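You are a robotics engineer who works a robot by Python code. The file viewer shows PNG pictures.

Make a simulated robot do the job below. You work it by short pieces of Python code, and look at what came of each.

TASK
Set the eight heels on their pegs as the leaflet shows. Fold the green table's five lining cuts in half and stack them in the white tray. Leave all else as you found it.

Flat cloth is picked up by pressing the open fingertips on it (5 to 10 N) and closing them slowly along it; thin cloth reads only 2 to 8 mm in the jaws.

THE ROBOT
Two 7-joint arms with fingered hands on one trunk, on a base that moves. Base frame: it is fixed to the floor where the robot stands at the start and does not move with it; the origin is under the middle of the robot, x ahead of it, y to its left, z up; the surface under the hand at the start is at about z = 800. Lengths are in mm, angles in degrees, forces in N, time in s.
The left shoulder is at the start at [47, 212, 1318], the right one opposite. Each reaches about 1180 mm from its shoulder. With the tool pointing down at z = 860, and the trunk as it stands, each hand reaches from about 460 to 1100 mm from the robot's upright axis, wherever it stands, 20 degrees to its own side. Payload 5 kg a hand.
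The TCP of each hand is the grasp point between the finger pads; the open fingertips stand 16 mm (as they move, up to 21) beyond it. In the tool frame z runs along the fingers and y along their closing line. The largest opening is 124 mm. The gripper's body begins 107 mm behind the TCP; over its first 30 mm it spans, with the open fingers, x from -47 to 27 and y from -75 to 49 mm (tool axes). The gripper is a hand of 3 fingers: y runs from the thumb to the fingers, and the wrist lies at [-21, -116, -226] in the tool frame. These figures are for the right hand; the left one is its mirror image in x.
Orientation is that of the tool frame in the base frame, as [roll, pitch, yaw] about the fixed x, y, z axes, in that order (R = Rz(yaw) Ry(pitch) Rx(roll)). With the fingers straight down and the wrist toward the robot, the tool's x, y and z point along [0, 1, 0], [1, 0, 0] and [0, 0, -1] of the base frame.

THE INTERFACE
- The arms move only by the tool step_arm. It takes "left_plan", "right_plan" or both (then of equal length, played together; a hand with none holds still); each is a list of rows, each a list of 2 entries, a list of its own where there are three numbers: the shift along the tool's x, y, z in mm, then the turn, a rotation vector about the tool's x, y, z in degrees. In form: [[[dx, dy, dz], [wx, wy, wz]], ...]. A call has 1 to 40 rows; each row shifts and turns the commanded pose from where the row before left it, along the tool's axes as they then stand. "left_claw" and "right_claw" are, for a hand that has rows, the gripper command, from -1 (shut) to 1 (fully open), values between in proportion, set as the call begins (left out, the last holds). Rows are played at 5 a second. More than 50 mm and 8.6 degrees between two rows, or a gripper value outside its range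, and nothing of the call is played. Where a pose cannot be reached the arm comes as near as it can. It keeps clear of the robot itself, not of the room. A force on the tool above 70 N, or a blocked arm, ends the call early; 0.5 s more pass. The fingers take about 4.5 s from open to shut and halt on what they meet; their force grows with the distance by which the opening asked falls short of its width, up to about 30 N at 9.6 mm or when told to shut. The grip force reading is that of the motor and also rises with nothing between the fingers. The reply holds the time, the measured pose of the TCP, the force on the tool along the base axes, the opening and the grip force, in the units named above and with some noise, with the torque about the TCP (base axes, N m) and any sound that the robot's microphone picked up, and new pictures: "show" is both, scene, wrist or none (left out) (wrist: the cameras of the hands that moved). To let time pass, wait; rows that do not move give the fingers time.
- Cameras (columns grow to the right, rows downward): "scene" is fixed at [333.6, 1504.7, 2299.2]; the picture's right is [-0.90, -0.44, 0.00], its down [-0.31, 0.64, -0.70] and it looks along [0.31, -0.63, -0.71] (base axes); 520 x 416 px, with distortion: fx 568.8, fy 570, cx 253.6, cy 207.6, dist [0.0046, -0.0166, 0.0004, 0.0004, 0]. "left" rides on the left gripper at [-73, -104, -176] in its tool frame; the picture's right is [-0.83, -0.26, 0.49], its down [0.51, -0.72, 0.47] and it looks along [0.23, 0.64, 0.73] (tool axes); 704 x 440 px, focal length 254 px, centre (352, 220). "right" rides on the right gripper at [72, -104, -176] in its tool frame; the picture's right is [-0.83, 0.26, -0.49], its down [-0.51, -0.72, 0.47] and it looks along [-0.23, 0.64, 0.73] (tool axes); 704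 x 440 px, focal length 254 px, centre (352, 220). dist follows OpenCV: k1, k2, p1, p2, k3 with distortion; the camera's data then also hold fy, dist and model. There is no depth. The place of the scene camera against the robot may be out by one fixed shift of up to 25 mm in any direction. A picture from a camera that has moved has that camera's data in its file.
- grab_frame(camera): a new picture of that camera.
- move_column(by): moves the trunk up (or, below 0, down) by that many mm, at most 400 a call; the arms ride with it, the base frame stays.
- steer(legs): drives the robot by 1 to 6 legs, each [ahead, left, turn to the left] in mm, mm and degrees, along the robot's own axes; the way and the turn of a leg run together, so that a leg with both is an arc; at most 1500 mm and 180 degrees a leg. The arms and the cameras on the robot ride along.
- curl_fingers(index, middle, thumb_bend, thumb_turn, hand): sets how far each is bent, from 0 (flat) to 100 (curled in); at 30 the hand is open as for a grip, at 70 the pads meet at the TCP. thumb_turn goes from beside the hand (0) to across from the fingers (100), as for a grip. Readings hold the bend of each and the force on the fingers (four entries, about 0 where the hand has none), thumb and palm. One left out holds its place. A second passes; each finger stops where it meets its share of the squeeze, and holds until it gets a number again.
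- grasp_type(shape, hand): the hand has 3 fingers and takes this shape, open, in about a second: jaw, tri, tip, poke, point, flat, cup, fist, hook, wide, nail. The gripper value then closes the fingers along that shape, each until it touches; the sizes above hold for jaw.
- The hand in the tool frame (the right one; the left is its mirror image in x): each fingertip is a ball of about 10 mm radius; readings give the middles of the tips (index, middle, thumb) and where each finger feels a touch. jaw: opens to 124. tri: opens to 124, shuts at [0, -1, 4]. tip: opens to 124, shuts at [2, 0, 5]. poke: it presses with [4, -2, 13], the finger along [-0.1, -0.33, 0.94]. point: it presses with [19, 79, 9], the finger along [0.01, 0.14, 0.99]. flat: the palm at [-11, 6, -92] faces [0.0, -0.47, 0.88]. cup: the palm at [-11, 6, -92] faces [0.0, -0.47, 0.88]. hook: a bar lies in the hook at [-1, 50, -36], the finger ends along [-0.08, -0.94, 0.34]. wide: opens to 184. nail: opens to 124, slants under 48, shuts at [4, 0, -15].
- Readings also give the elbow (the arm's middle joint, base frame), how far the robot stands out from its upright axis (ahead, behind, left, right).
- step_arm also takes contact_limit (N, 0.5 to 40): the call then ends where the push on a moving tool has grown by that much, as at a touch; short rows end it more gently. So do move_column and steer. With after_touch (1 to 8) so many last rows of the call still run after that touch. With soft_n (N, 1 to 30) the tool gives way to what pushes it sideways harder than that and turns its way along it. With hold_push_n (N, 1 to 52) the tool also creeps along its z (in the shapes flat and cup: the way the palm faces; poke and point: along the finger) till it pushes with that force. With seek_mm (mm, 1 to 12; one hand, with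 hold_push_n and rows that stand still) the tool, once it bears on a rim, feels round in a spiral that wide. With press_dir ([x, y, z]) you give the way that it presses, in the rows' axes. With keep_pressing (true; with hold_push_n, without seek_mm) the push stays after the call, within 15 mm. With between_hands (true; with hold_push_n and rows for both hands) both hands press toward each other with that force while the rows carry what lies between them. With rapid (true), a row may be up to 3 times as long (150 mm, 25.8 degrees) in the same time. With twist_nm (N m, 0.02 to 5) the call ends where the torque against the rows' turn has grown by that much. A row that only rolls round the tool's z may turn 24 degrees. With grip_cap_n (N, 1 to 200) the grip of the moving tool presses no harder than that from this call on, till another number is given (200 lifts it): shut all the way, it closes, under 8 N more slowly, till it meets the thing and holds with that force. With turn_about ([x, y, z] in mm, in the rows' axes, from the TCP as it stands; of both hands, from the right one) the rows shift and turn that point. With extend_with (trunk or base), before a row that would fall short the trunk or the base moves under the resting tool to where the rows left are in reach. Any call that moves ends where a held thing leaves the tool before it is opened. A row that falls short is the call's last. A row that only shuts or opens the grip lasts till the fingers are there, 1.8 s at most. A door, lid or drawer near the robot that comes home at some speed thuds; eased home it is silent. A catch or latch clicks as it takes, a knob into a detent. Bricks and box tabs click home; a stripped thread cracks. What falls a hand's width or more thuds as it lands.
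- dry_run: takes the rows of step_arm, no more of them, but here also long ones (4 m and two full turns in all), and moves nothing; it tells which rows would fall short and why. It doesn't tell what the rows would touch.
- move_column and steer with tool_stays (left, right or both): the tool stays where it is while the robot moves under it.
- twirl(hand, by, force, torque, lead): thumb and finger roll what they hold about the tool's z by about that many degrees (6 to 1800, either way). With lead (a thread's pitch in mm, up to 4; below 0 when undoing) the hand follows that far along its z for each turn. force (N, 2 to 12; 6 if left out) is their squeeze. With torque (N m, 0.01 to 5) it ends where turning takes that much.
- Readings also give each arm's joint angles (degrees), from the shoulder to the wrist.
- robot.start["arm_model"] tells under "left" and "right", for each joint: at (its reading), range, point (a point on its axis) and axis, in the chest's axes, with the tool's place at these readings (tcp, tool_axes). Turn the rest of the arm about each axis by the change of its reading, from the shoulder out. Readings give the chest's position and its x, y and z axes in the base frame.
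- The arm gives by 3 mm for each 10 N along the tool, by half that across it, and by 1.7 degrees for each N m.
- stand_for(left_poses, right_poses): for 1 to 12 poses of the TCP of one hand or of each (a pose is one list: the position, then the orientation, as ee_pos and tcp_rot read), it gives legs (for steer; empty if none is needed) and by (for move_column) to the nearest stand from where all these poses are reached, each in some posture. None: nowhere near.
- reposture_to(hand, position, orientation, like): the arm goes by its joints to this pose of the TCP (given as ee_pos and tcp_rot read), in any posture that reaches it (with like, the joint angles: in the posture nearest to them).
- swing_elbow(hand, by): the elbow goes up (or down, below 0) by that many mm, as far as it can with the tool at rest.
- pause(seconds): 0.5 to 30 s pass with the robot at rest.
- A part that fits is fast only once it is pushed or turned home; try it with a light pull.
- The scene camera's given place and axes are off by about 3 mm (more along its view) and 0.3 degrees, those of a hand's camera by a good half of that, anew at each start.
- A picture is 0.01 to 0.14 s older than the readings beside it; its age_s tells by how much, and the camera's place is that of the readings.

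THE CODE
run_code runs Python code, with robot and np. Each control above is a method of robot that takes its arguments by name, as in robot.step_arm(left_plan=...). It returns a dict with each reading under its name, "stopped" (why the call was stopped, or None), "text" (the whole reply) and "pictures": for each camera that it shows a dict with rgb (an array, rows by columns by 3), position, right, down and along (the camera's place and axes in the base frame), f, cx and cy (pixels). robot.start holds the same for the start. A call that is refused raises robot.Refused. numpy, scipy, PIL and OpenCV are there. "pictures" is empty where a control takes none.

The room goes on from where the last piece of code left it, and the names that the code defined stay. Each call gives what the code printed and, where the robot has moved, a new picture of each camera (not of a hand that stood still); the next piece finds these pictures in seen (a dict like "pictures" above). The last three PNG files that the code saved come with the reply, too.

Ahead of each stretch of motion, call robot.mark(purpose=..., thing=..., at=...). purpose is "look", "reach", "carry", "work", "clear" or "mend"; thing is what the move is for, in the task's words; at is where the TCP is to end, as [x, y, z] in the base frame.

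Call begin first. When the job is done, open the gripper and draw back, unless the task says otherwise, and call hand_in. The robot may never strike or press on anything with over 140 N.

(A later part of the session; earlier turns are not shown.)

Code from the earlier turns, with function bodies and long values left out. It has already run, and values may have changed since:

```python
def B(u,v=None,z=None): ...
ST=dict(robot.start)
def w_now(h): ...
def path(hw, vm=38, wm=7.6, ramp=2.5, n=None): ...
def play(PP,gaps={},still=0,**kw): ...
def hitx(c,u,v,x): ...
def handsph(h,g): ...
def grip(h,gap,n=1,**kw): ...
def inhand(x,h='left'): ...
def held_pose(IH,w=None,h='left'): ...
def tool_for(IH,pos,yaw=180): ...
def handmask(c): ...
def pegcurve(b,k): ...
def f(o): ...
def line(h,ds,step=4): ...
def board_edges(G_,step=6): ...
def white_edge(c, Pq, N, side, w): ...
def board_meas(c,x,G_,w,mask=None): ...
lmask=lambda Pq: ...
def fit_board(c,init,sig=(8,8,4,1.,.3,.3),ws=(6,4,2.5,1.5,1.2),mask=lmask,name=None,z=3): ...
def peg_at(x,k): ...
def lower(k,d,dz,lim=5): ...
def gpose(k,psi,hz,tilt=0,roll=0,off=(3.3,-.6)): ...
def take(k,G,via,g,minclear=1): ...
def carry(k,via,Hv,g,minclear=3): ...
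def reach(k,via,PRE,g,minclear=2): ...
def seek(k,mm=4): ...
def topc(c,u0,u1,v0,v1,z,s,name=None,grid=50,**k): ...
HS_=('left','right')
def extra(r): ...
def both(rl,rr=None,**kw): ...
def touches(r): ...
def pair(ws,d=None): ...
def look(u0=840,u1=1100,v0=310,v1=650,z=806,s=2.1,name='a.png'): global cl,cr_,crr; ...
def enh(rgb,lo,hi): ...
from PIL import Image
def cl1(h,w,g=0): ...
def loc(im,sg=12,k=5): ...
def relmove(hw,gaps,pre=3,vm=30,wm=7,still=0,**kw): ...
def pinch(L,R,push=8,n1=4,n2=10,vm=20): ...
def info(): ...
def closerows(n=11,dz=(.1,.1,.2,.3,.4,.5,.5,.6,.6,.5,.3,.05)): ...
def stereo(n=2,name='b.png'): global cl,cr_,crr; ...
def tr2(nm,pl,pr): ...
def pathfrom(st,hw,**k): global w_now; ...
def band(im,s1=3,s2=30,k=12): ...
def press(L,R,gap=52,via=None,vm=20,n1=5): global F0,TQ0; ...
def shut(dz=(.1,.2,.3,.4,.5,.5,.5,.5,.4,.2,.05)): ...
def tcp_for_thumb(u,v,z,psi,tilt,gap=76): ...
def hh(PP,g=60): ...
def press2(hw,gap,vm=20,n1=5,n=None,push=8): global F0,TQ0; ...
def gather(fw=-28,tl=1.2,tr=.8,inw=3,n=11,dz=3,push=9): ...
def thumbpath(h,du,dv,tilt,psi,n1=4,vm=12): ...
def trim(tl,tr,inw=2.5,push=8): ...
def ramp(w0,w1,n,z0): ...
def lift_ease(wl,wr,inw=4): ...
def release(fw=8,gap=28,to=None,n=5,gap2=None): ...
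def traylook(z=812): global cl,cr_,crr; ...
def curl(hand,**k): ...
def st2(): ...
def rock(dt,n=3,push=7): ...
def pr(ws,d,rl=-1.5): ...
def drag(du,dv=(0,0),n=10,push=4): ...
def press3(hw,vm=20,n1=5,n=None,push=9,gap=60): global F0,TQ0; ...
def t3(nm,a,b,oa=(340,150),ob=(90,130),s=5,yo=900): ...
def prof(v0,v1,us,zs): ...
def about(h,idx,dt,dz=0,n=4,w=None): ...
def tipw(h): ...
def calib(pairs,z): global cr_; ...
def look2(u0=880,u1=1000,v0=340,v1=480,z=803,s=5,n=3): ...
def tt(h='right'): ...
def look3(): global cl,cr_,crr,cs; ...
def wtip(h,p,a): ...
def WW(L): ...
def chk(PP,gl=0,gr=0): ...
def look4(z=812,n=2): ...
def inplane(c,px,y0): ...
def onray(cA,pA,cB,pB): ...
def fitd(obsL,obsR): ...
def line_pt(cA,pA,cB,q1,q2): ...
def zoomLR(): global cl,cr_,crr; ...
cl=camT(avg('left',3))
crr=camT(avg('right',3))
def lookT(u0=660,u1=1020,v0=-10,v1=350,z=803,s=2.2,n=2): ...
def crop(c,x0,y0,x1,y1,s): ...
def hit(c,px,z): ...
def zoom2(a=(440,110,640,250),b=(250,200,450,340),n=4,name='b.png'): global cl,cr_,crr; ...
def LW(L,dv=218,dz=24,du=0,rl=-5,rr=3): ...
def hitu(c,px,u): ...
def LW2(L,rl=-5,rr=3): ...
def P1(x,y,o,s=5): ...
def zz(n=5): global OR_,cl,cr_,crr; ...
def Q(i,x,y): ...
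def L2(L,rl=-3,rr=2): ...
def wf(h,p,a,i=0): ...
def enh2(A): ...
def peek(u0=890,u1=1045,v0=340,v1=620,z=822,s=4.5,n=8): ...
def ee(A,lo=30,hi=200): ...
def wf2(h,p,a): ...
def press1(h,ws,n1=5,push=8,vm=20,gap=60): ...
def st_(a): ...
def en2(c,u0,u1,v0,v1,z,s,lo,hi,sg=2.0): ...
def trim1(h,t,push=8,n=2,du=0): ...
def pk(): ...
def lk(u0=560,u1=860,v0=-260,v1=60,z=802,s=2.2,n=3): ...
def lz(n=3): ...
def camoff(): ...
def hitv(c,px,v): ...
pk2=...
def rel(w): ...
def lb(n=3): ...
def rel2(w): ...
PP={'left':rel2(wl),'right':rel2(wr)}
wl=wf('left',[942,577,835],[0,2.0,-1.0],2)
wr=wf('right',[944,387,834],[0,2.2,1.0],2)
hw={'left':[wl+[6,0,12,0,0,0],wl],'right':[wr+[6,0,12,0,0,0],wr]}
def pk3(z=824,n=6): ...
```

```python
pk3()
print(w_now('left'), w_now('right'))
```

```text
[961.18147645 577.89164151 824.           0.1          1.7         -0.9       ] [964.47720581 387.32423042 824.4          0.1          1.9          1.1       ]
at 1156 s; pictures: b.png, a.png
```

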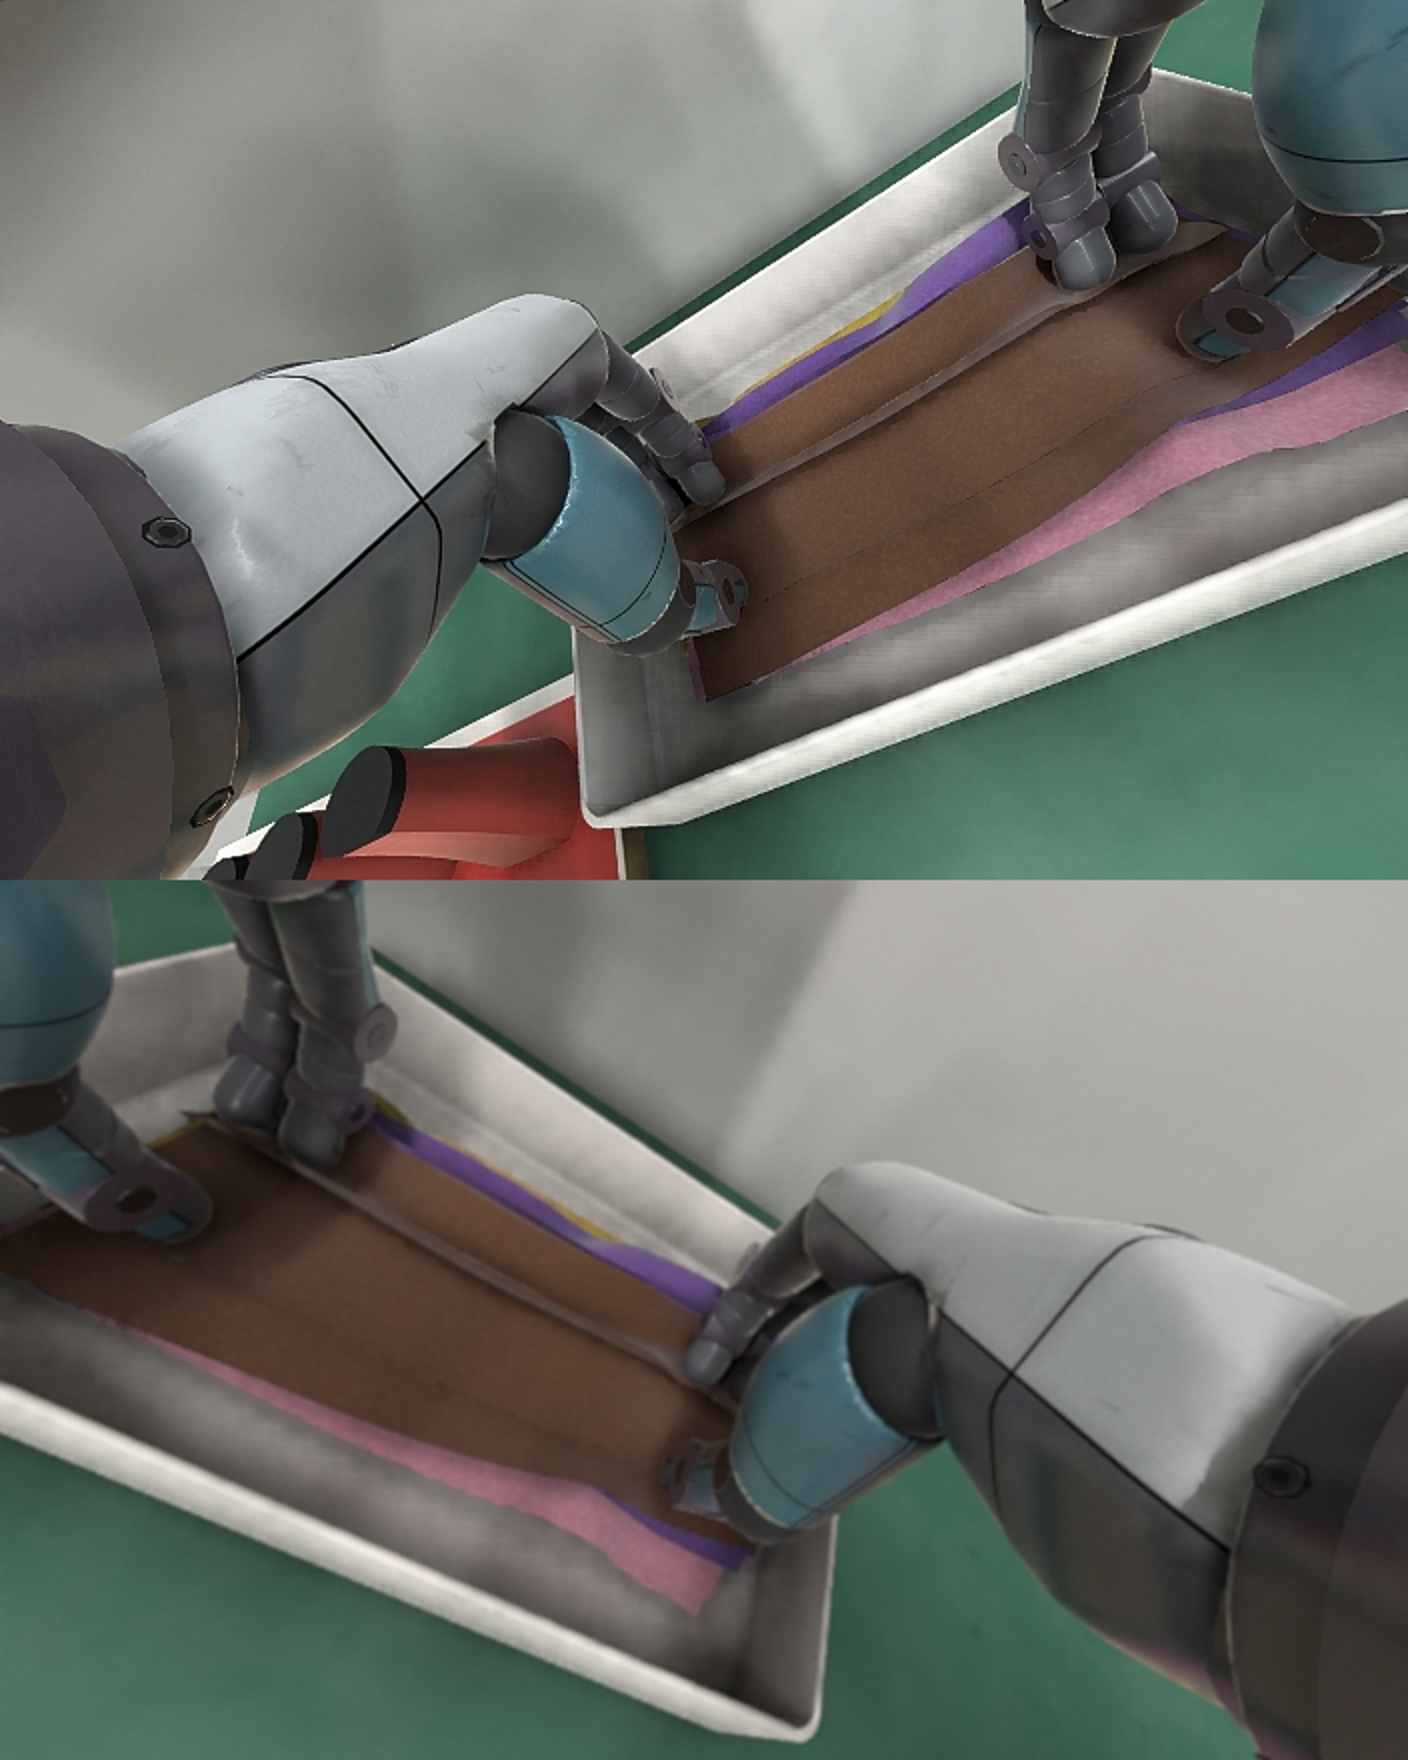

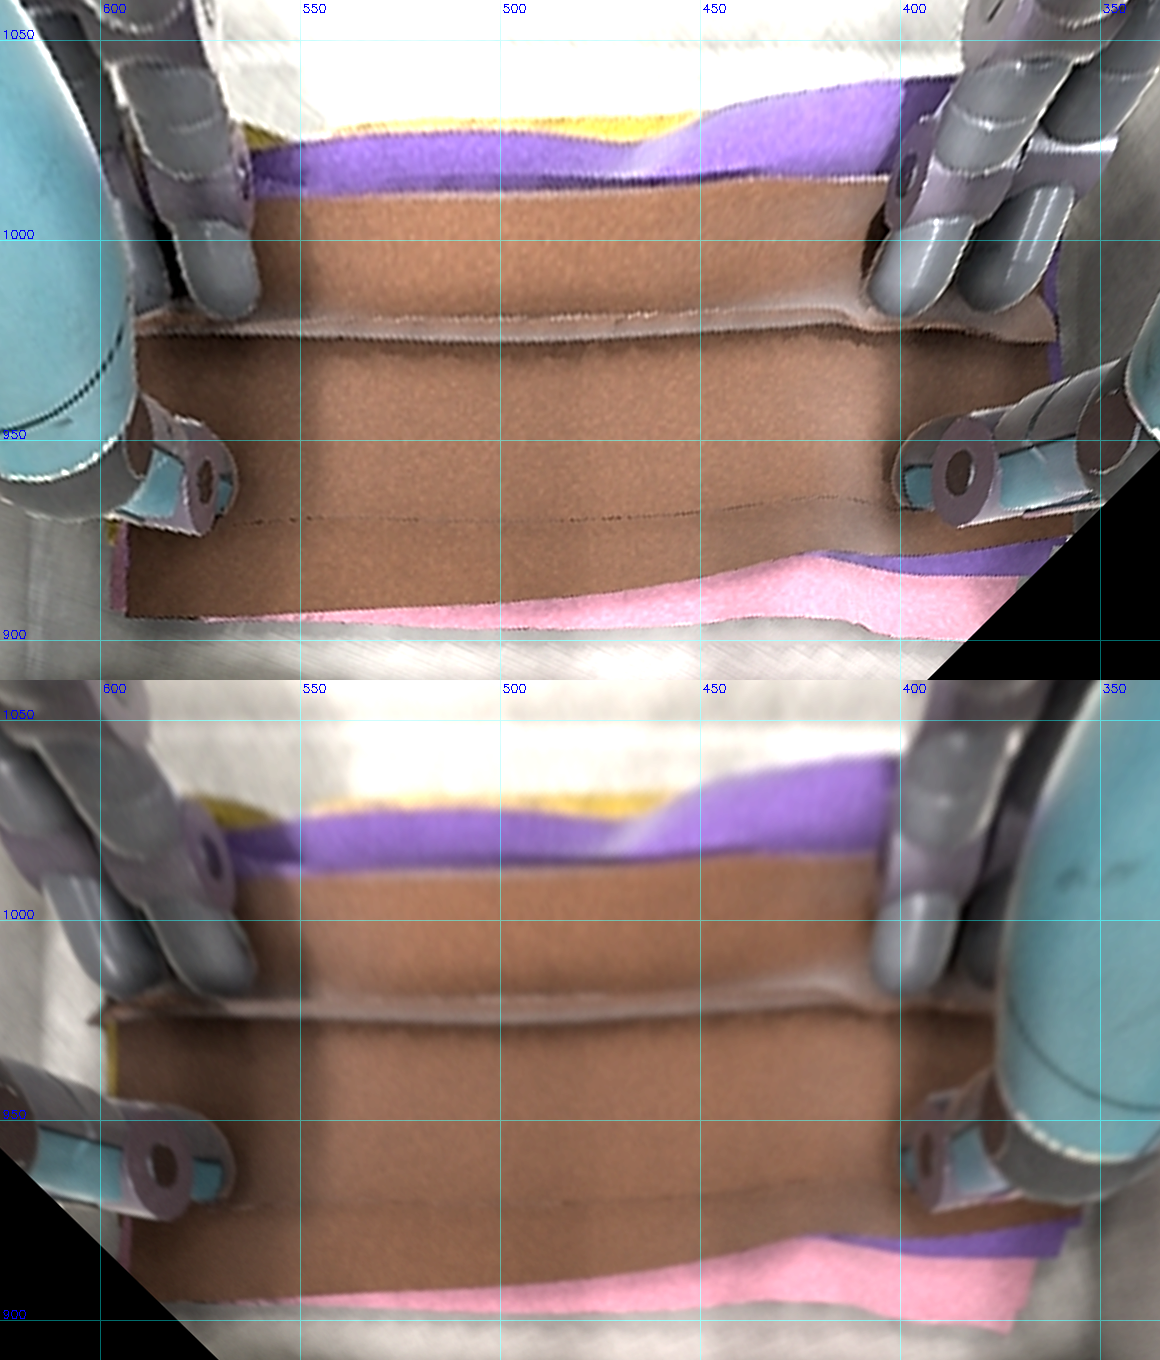

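```python
robot.mark(purpose='work',thing='brown lining cut',at=B([961,578,824]).tolist())
st2()
print(ST['left_bend'],ST['right_bend'])
r=curl('left',index=49,middle=49); print(r['stopped'])
r=curl('right',index=50,middle=49); print(r['stopped'])
st2()
for h in HS_:
    print(h,tt(h), {k:ST[k] for k in ST if k.startswith(h) and 'force' in k})
pk3()
```

```text
left [961.2 577.9 824.    0.1   1.7  -0.9] lever [  5.7 -23.4   6.7] tips [[-7.7, 30.9, 4.5], [16.2, 31.8, 5.0], [-1.8, -19.2, 3.5]] bend [56.0, 56.0, 65.0, 100.0]
right [964.5 387.3 824.4   0.1   1.9   1.1] lever [ 5.4 11.7 -0.8] tips [[8.8, 29.2, 4.0], [-14.6, 30.6, 4.0], [-0.3, -19.3, 3.3]] bend [58.0, 56.0, 64.0, 100.0]
[56.0, 56.0, 65.0, 100.0] [58.0, 56.0, 64.0, 100.0]
None
None
left [961.4 577.7 823.7   0.1   1.7  -0.9] lever [ 5.4 -6.8 11.6] tips [[-7.6, 40.9, 4.2], [15.3, 40.0, 3.6], [-1.6, -17.7, 2.8]] bend [50.0, 50.0, 65.0, 100.0]
right [964.8 387.  824.3   0.1   2.    1.1] lever [5.3 8.2 6. ] tips [[9.4, 39.2, 5.4], [-14.3, 41.6, 5.1], [-0.3, -19.3, 3.3]] bend [51.0, 50.0, 64.0, 100.0]
left [[1002.5, 570.1, 820.8], [1001.5, 593.0, 821.0], [943.8, 576.0, 820.4]] {'left_contact_force': [-1.3, 0.2, 5.2], 'left_gripper_force': 0.0, 'left_finger forces': [0.1, 0.1, 0.1, 0.0, 0.1, 0.1], 'left_mean force': [-1.08, 0.23, 5.25]}
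right [[1004.1, 396.5, 820.5], [1006.5, 372.8, 820.4], [945.6, 386.7, 820.3]] {'right_contact_force': [-1.0, -0.1, 5.3], 'right_gripper_force': 0.0, 'right_finger forces': [0.0, 0.0, 0.1, 0.0, 0.0, 0.0], 'right_mean force': [-1.24, 0.22, 5.37]}
at 1158 s; pictures: scene, right, left, b.png, a.png
```

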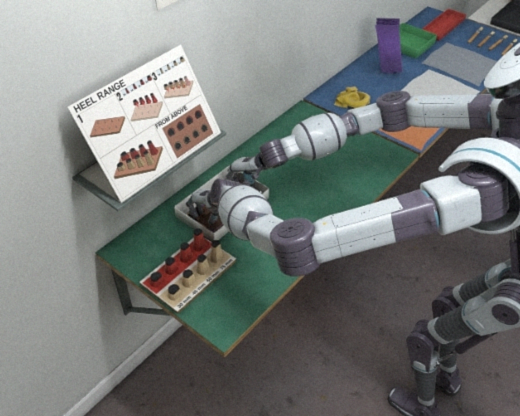

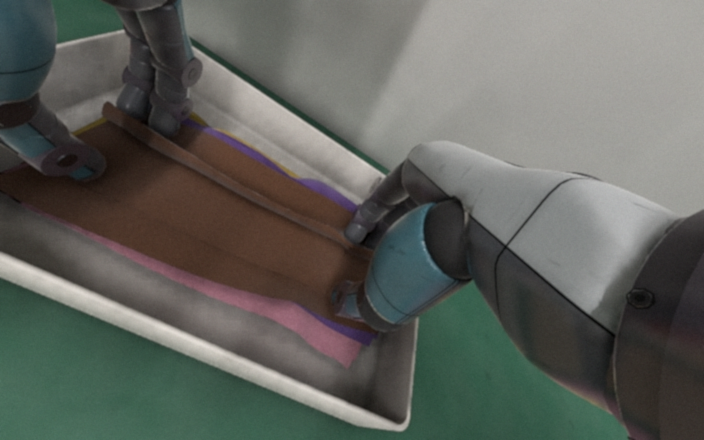

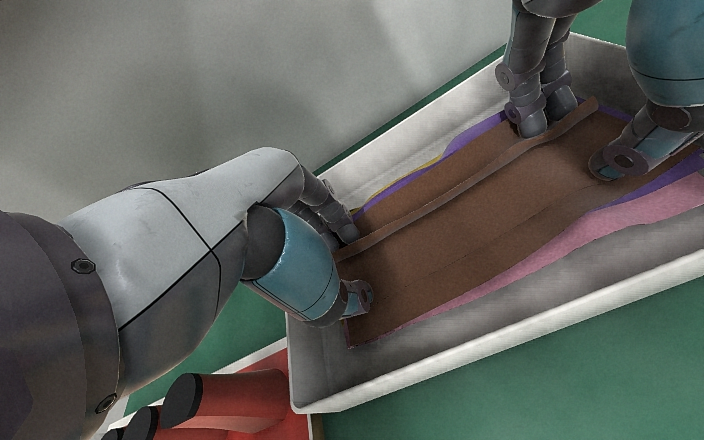

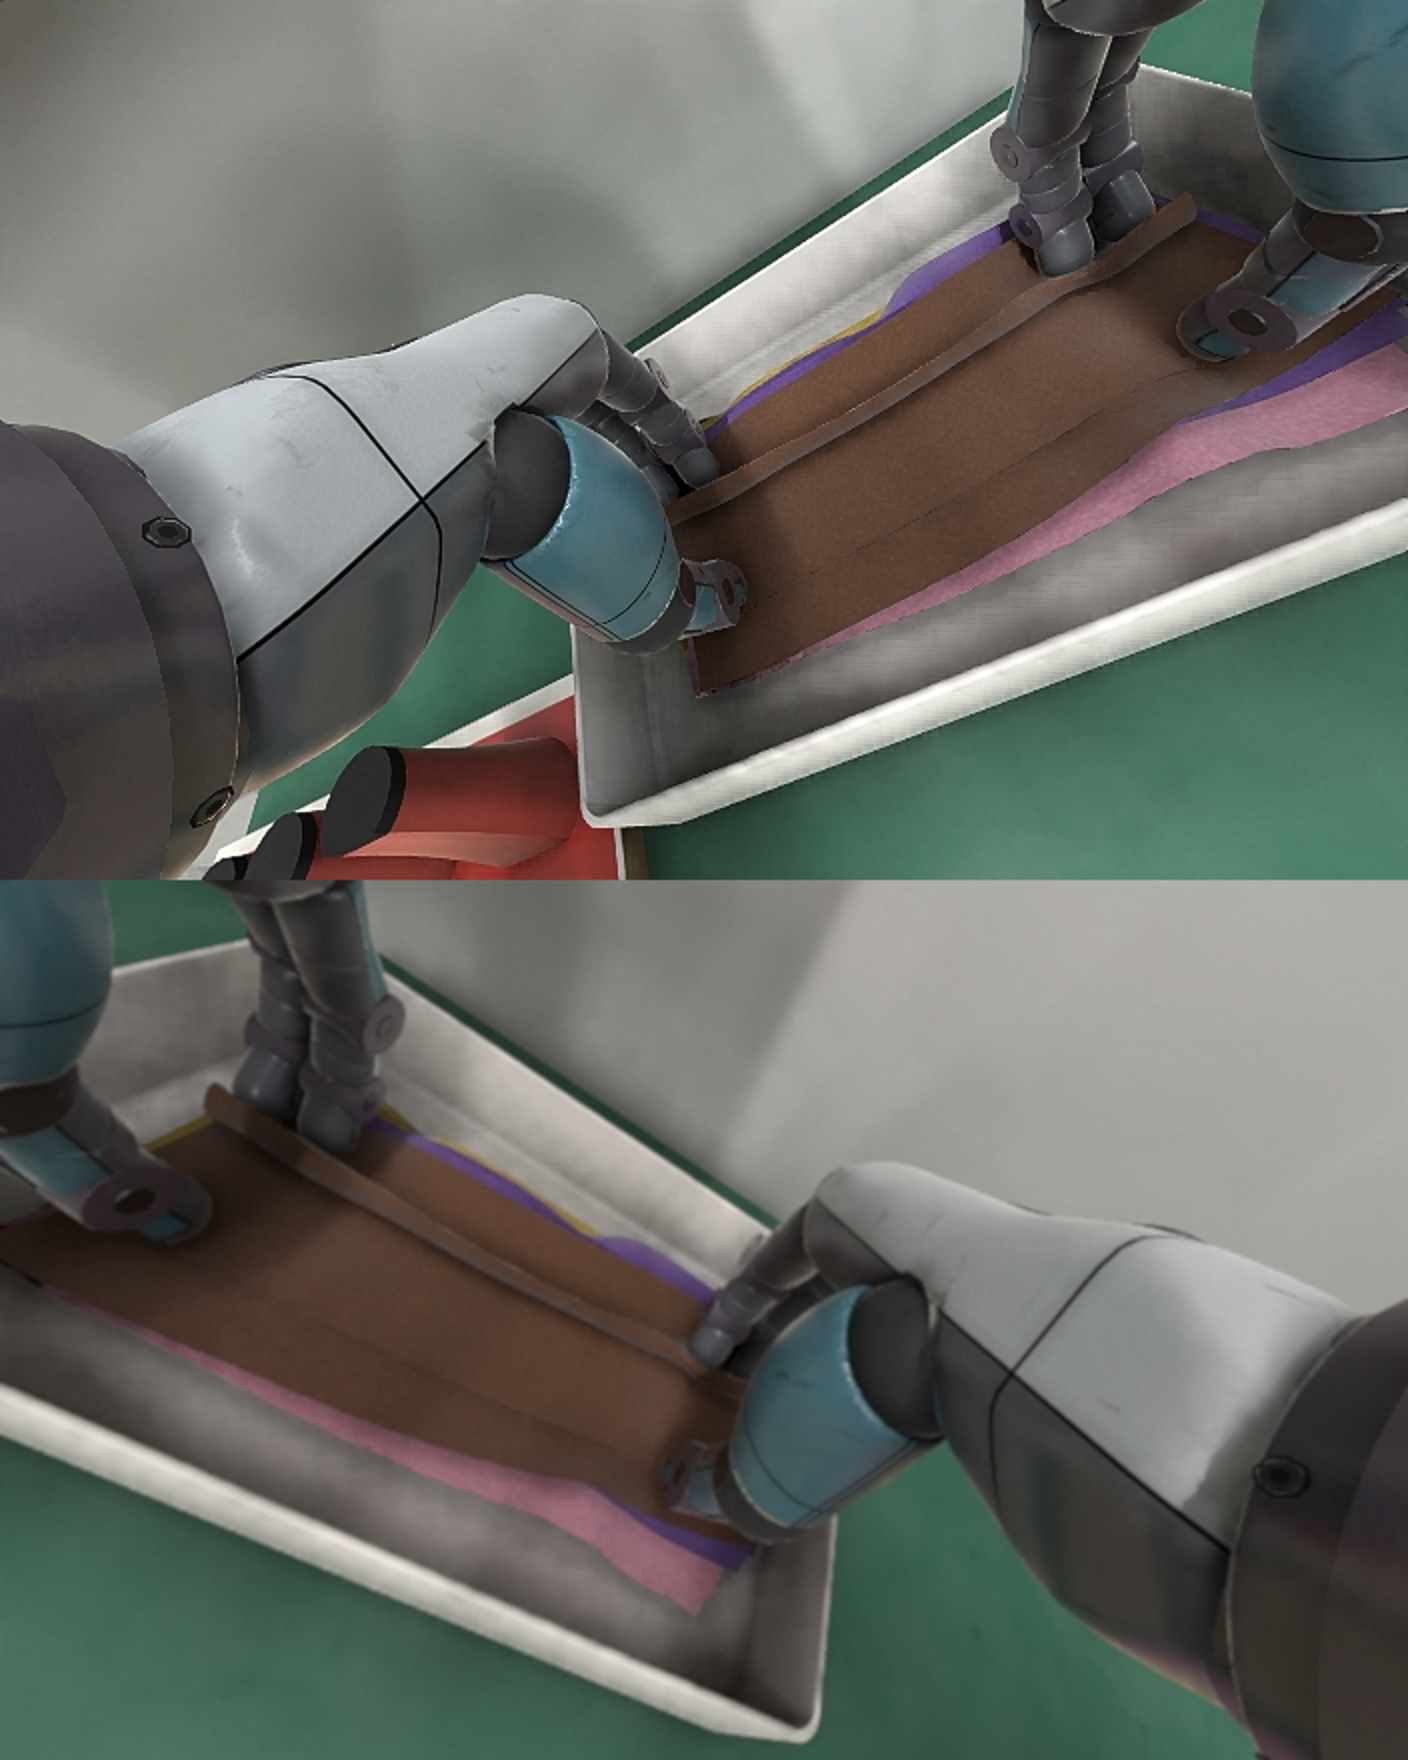

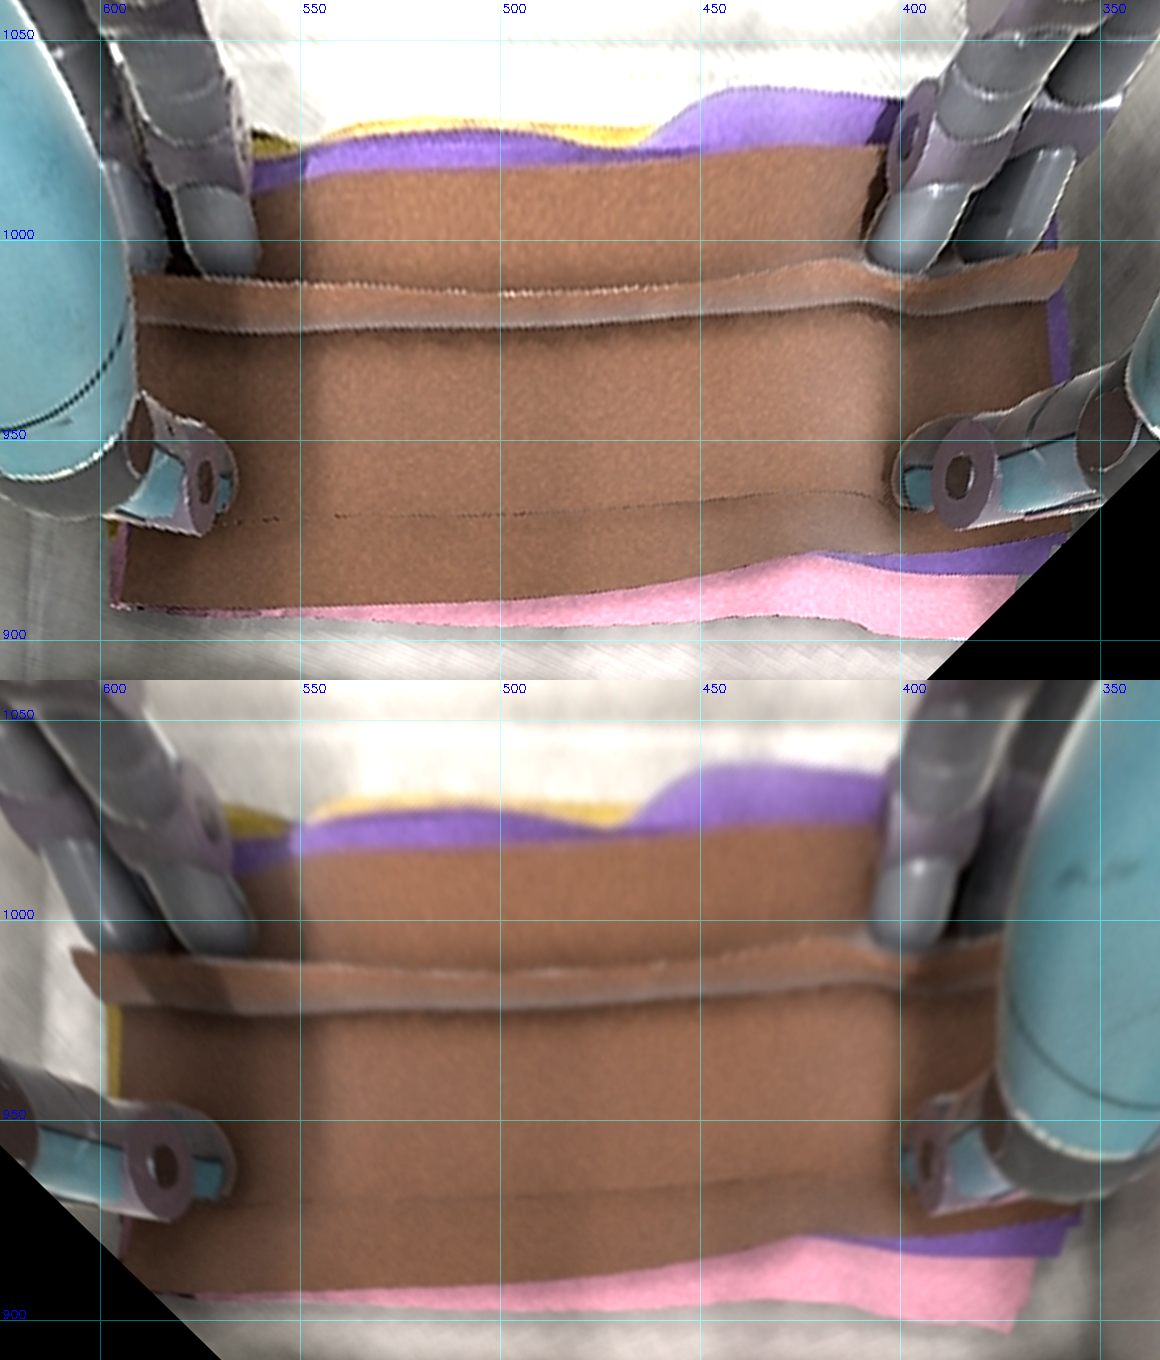

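```python
robot.mark(purpose='work',thing='brown lining cut',at=B([961,578,824]).tolist())
r=curl('left',thumb_bend=56); print(r['stopped'])
r=curl('right',thumb_bend=56); print(r['stopped'])
st2()
for h in HS_:
    print(h,tt(h), ST[h+'_mean force'] if h+'_mean force' in ST else None, ST[h+'_contact_force'])
pk3()
```

```text
None
None
left [961.7 577.6 823.    0.1   1.7  -0.9] lever [  4.4 -15.5   5.4] tips [[-8.0, 40.4, 3.5], [16.0, 41.0, 3.5], [1.5, -30.0, 2.3]] bend [50.0, 50.0, 56.0, 100.0]
right [965.5 386.9 823.6  -0.    2.    1.1] lever [ 3.8 17.8  4.6] tips [[8.6, 40.0, 5.1], [-14.3, 41.6, 5.1], [-1.0, -29.9, 3.1]] bend [51.0, 50.0, 56.0, 100.0]
left [[1002.2, 569.6, 820.8], [1002.7, 593.6, 820.5], [931.7, 579.0, 819.8]] [-0.63, -0.29, 4.19] [-0.7, -0.2, 4.2]
right [[1005.7, 395.5, 820.1], [1007.3, 372.6, 819.7], [935.7, 385.9, 819.4]] [0.0, 0.04, 4.42] [0.4, -0.1, 3.8]
at 1159 s; pictures: scene, right, left, b.png, a.png
```

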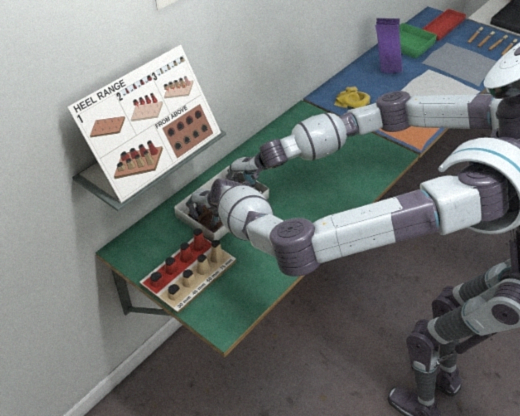

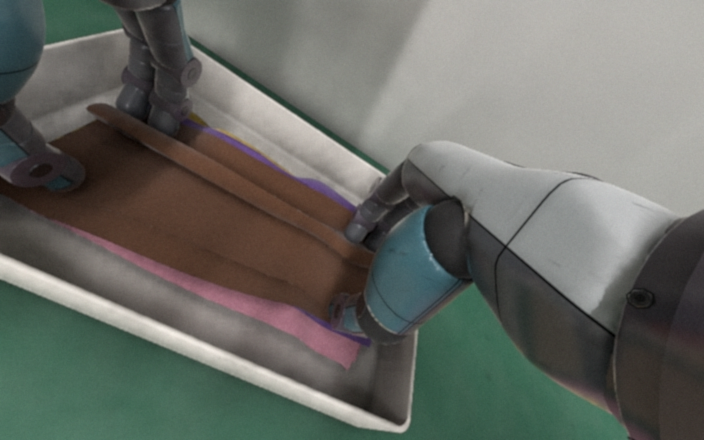

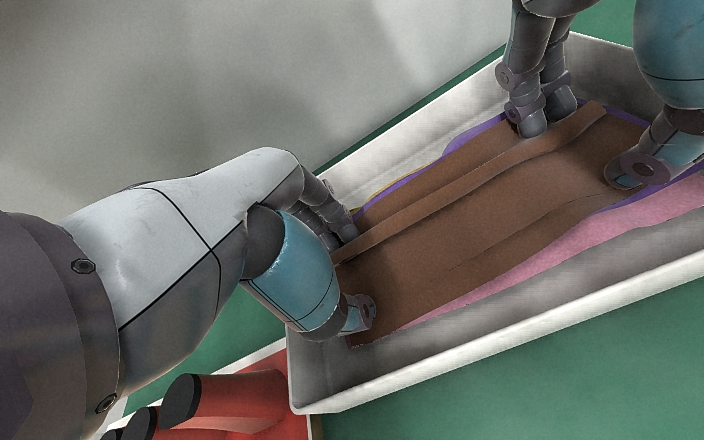

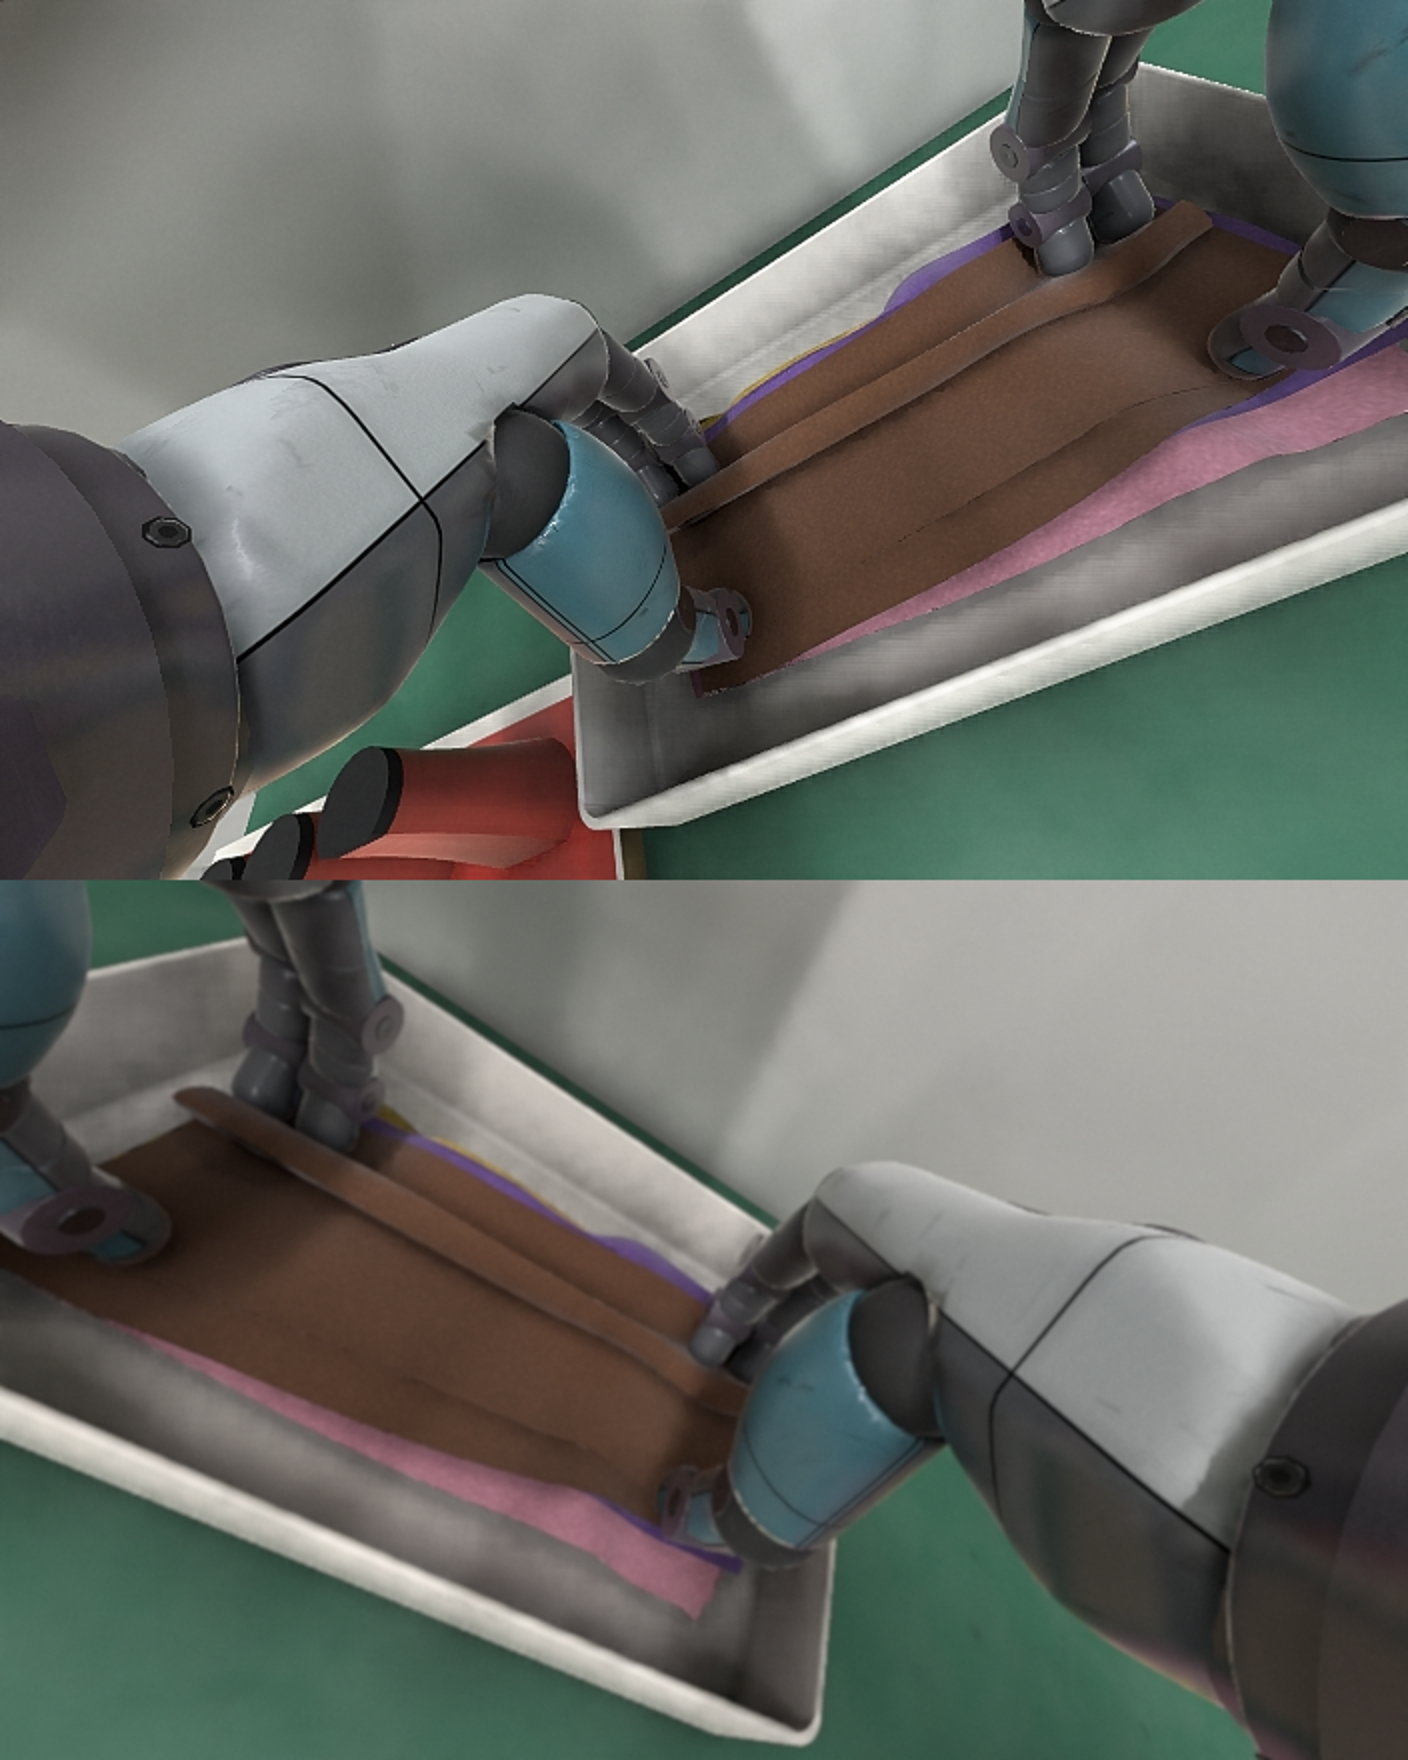

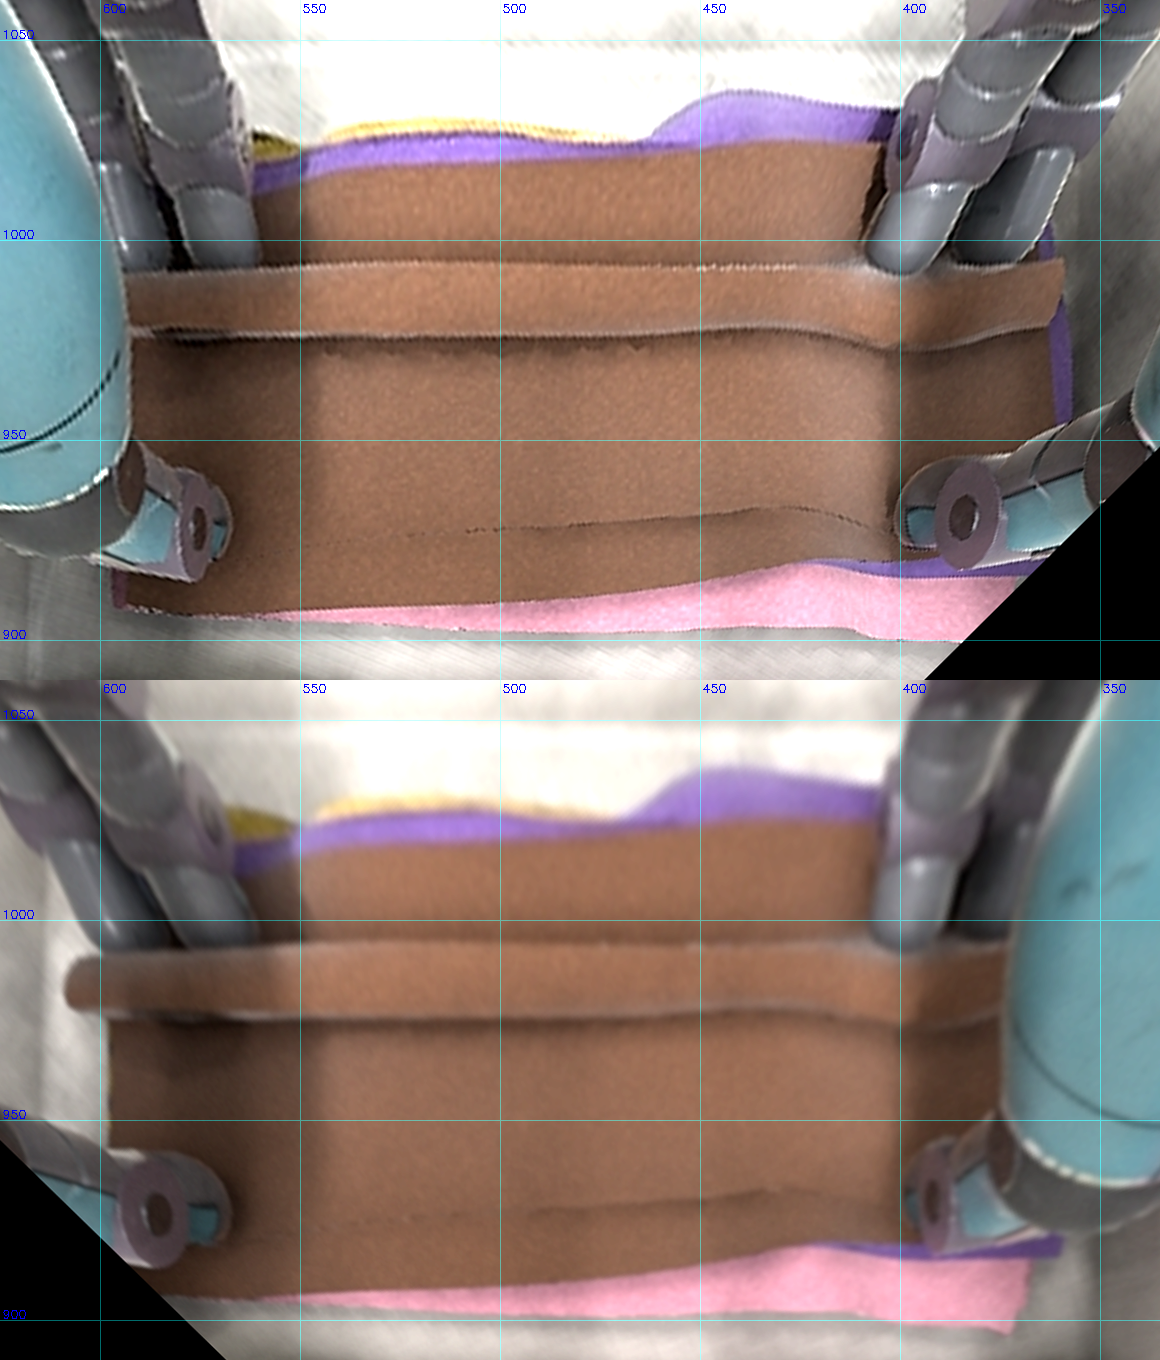

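```python
r=curl('left',thumb_bend=47); print(r['stopped'])
r=curl('right',index=44,middle=43); print(r['stopped'])
st2()
for h in HS_:
    print(h,tt(h), ST[h+'_mean force'] if h+'_mean force' in ST else None, ST[h+'_contact_force'])
pk3()
```

```text
None
None
left [961.6 577.8 822.3   0.1   1.9  -0.9] lever [ 3.2 24.9 16.1] tips [[-8.7, 41.4, 3.8], [16.0, 41.0, 3.5], [2.4, -46.2, 3.1]] bend [50.0, 50.0, 49.0, 100.0]
right [965.1 387.  822.8   0.1   1.9   1.1] lever [ 3.   7.3 -1.6] tips [[8.5, 48.1, 5.1], [-14.9, 51.3, 4.4], [-0.8, -31.4, 3.2]] bend [45.0, 43.0, 56.0, 100.0]
left [[1003.1, 569.1, 820.0], [1002.7, 593.8, 819.9], [915.5, 580.0, 817.6]] [-0.68, -0.2, 2.95] [-0.8, -0.2, 3.0]
right [[1013.3, 395.6, 819.5], [1016.5, 372.2, 819.8], [933.8, 386.2, 818.5]] [-0.43, 0.03, 3.39] [-0.6, 0.1, 3.0]
at 1161 s; pictures: scene, right, left, b.png, a.png
```

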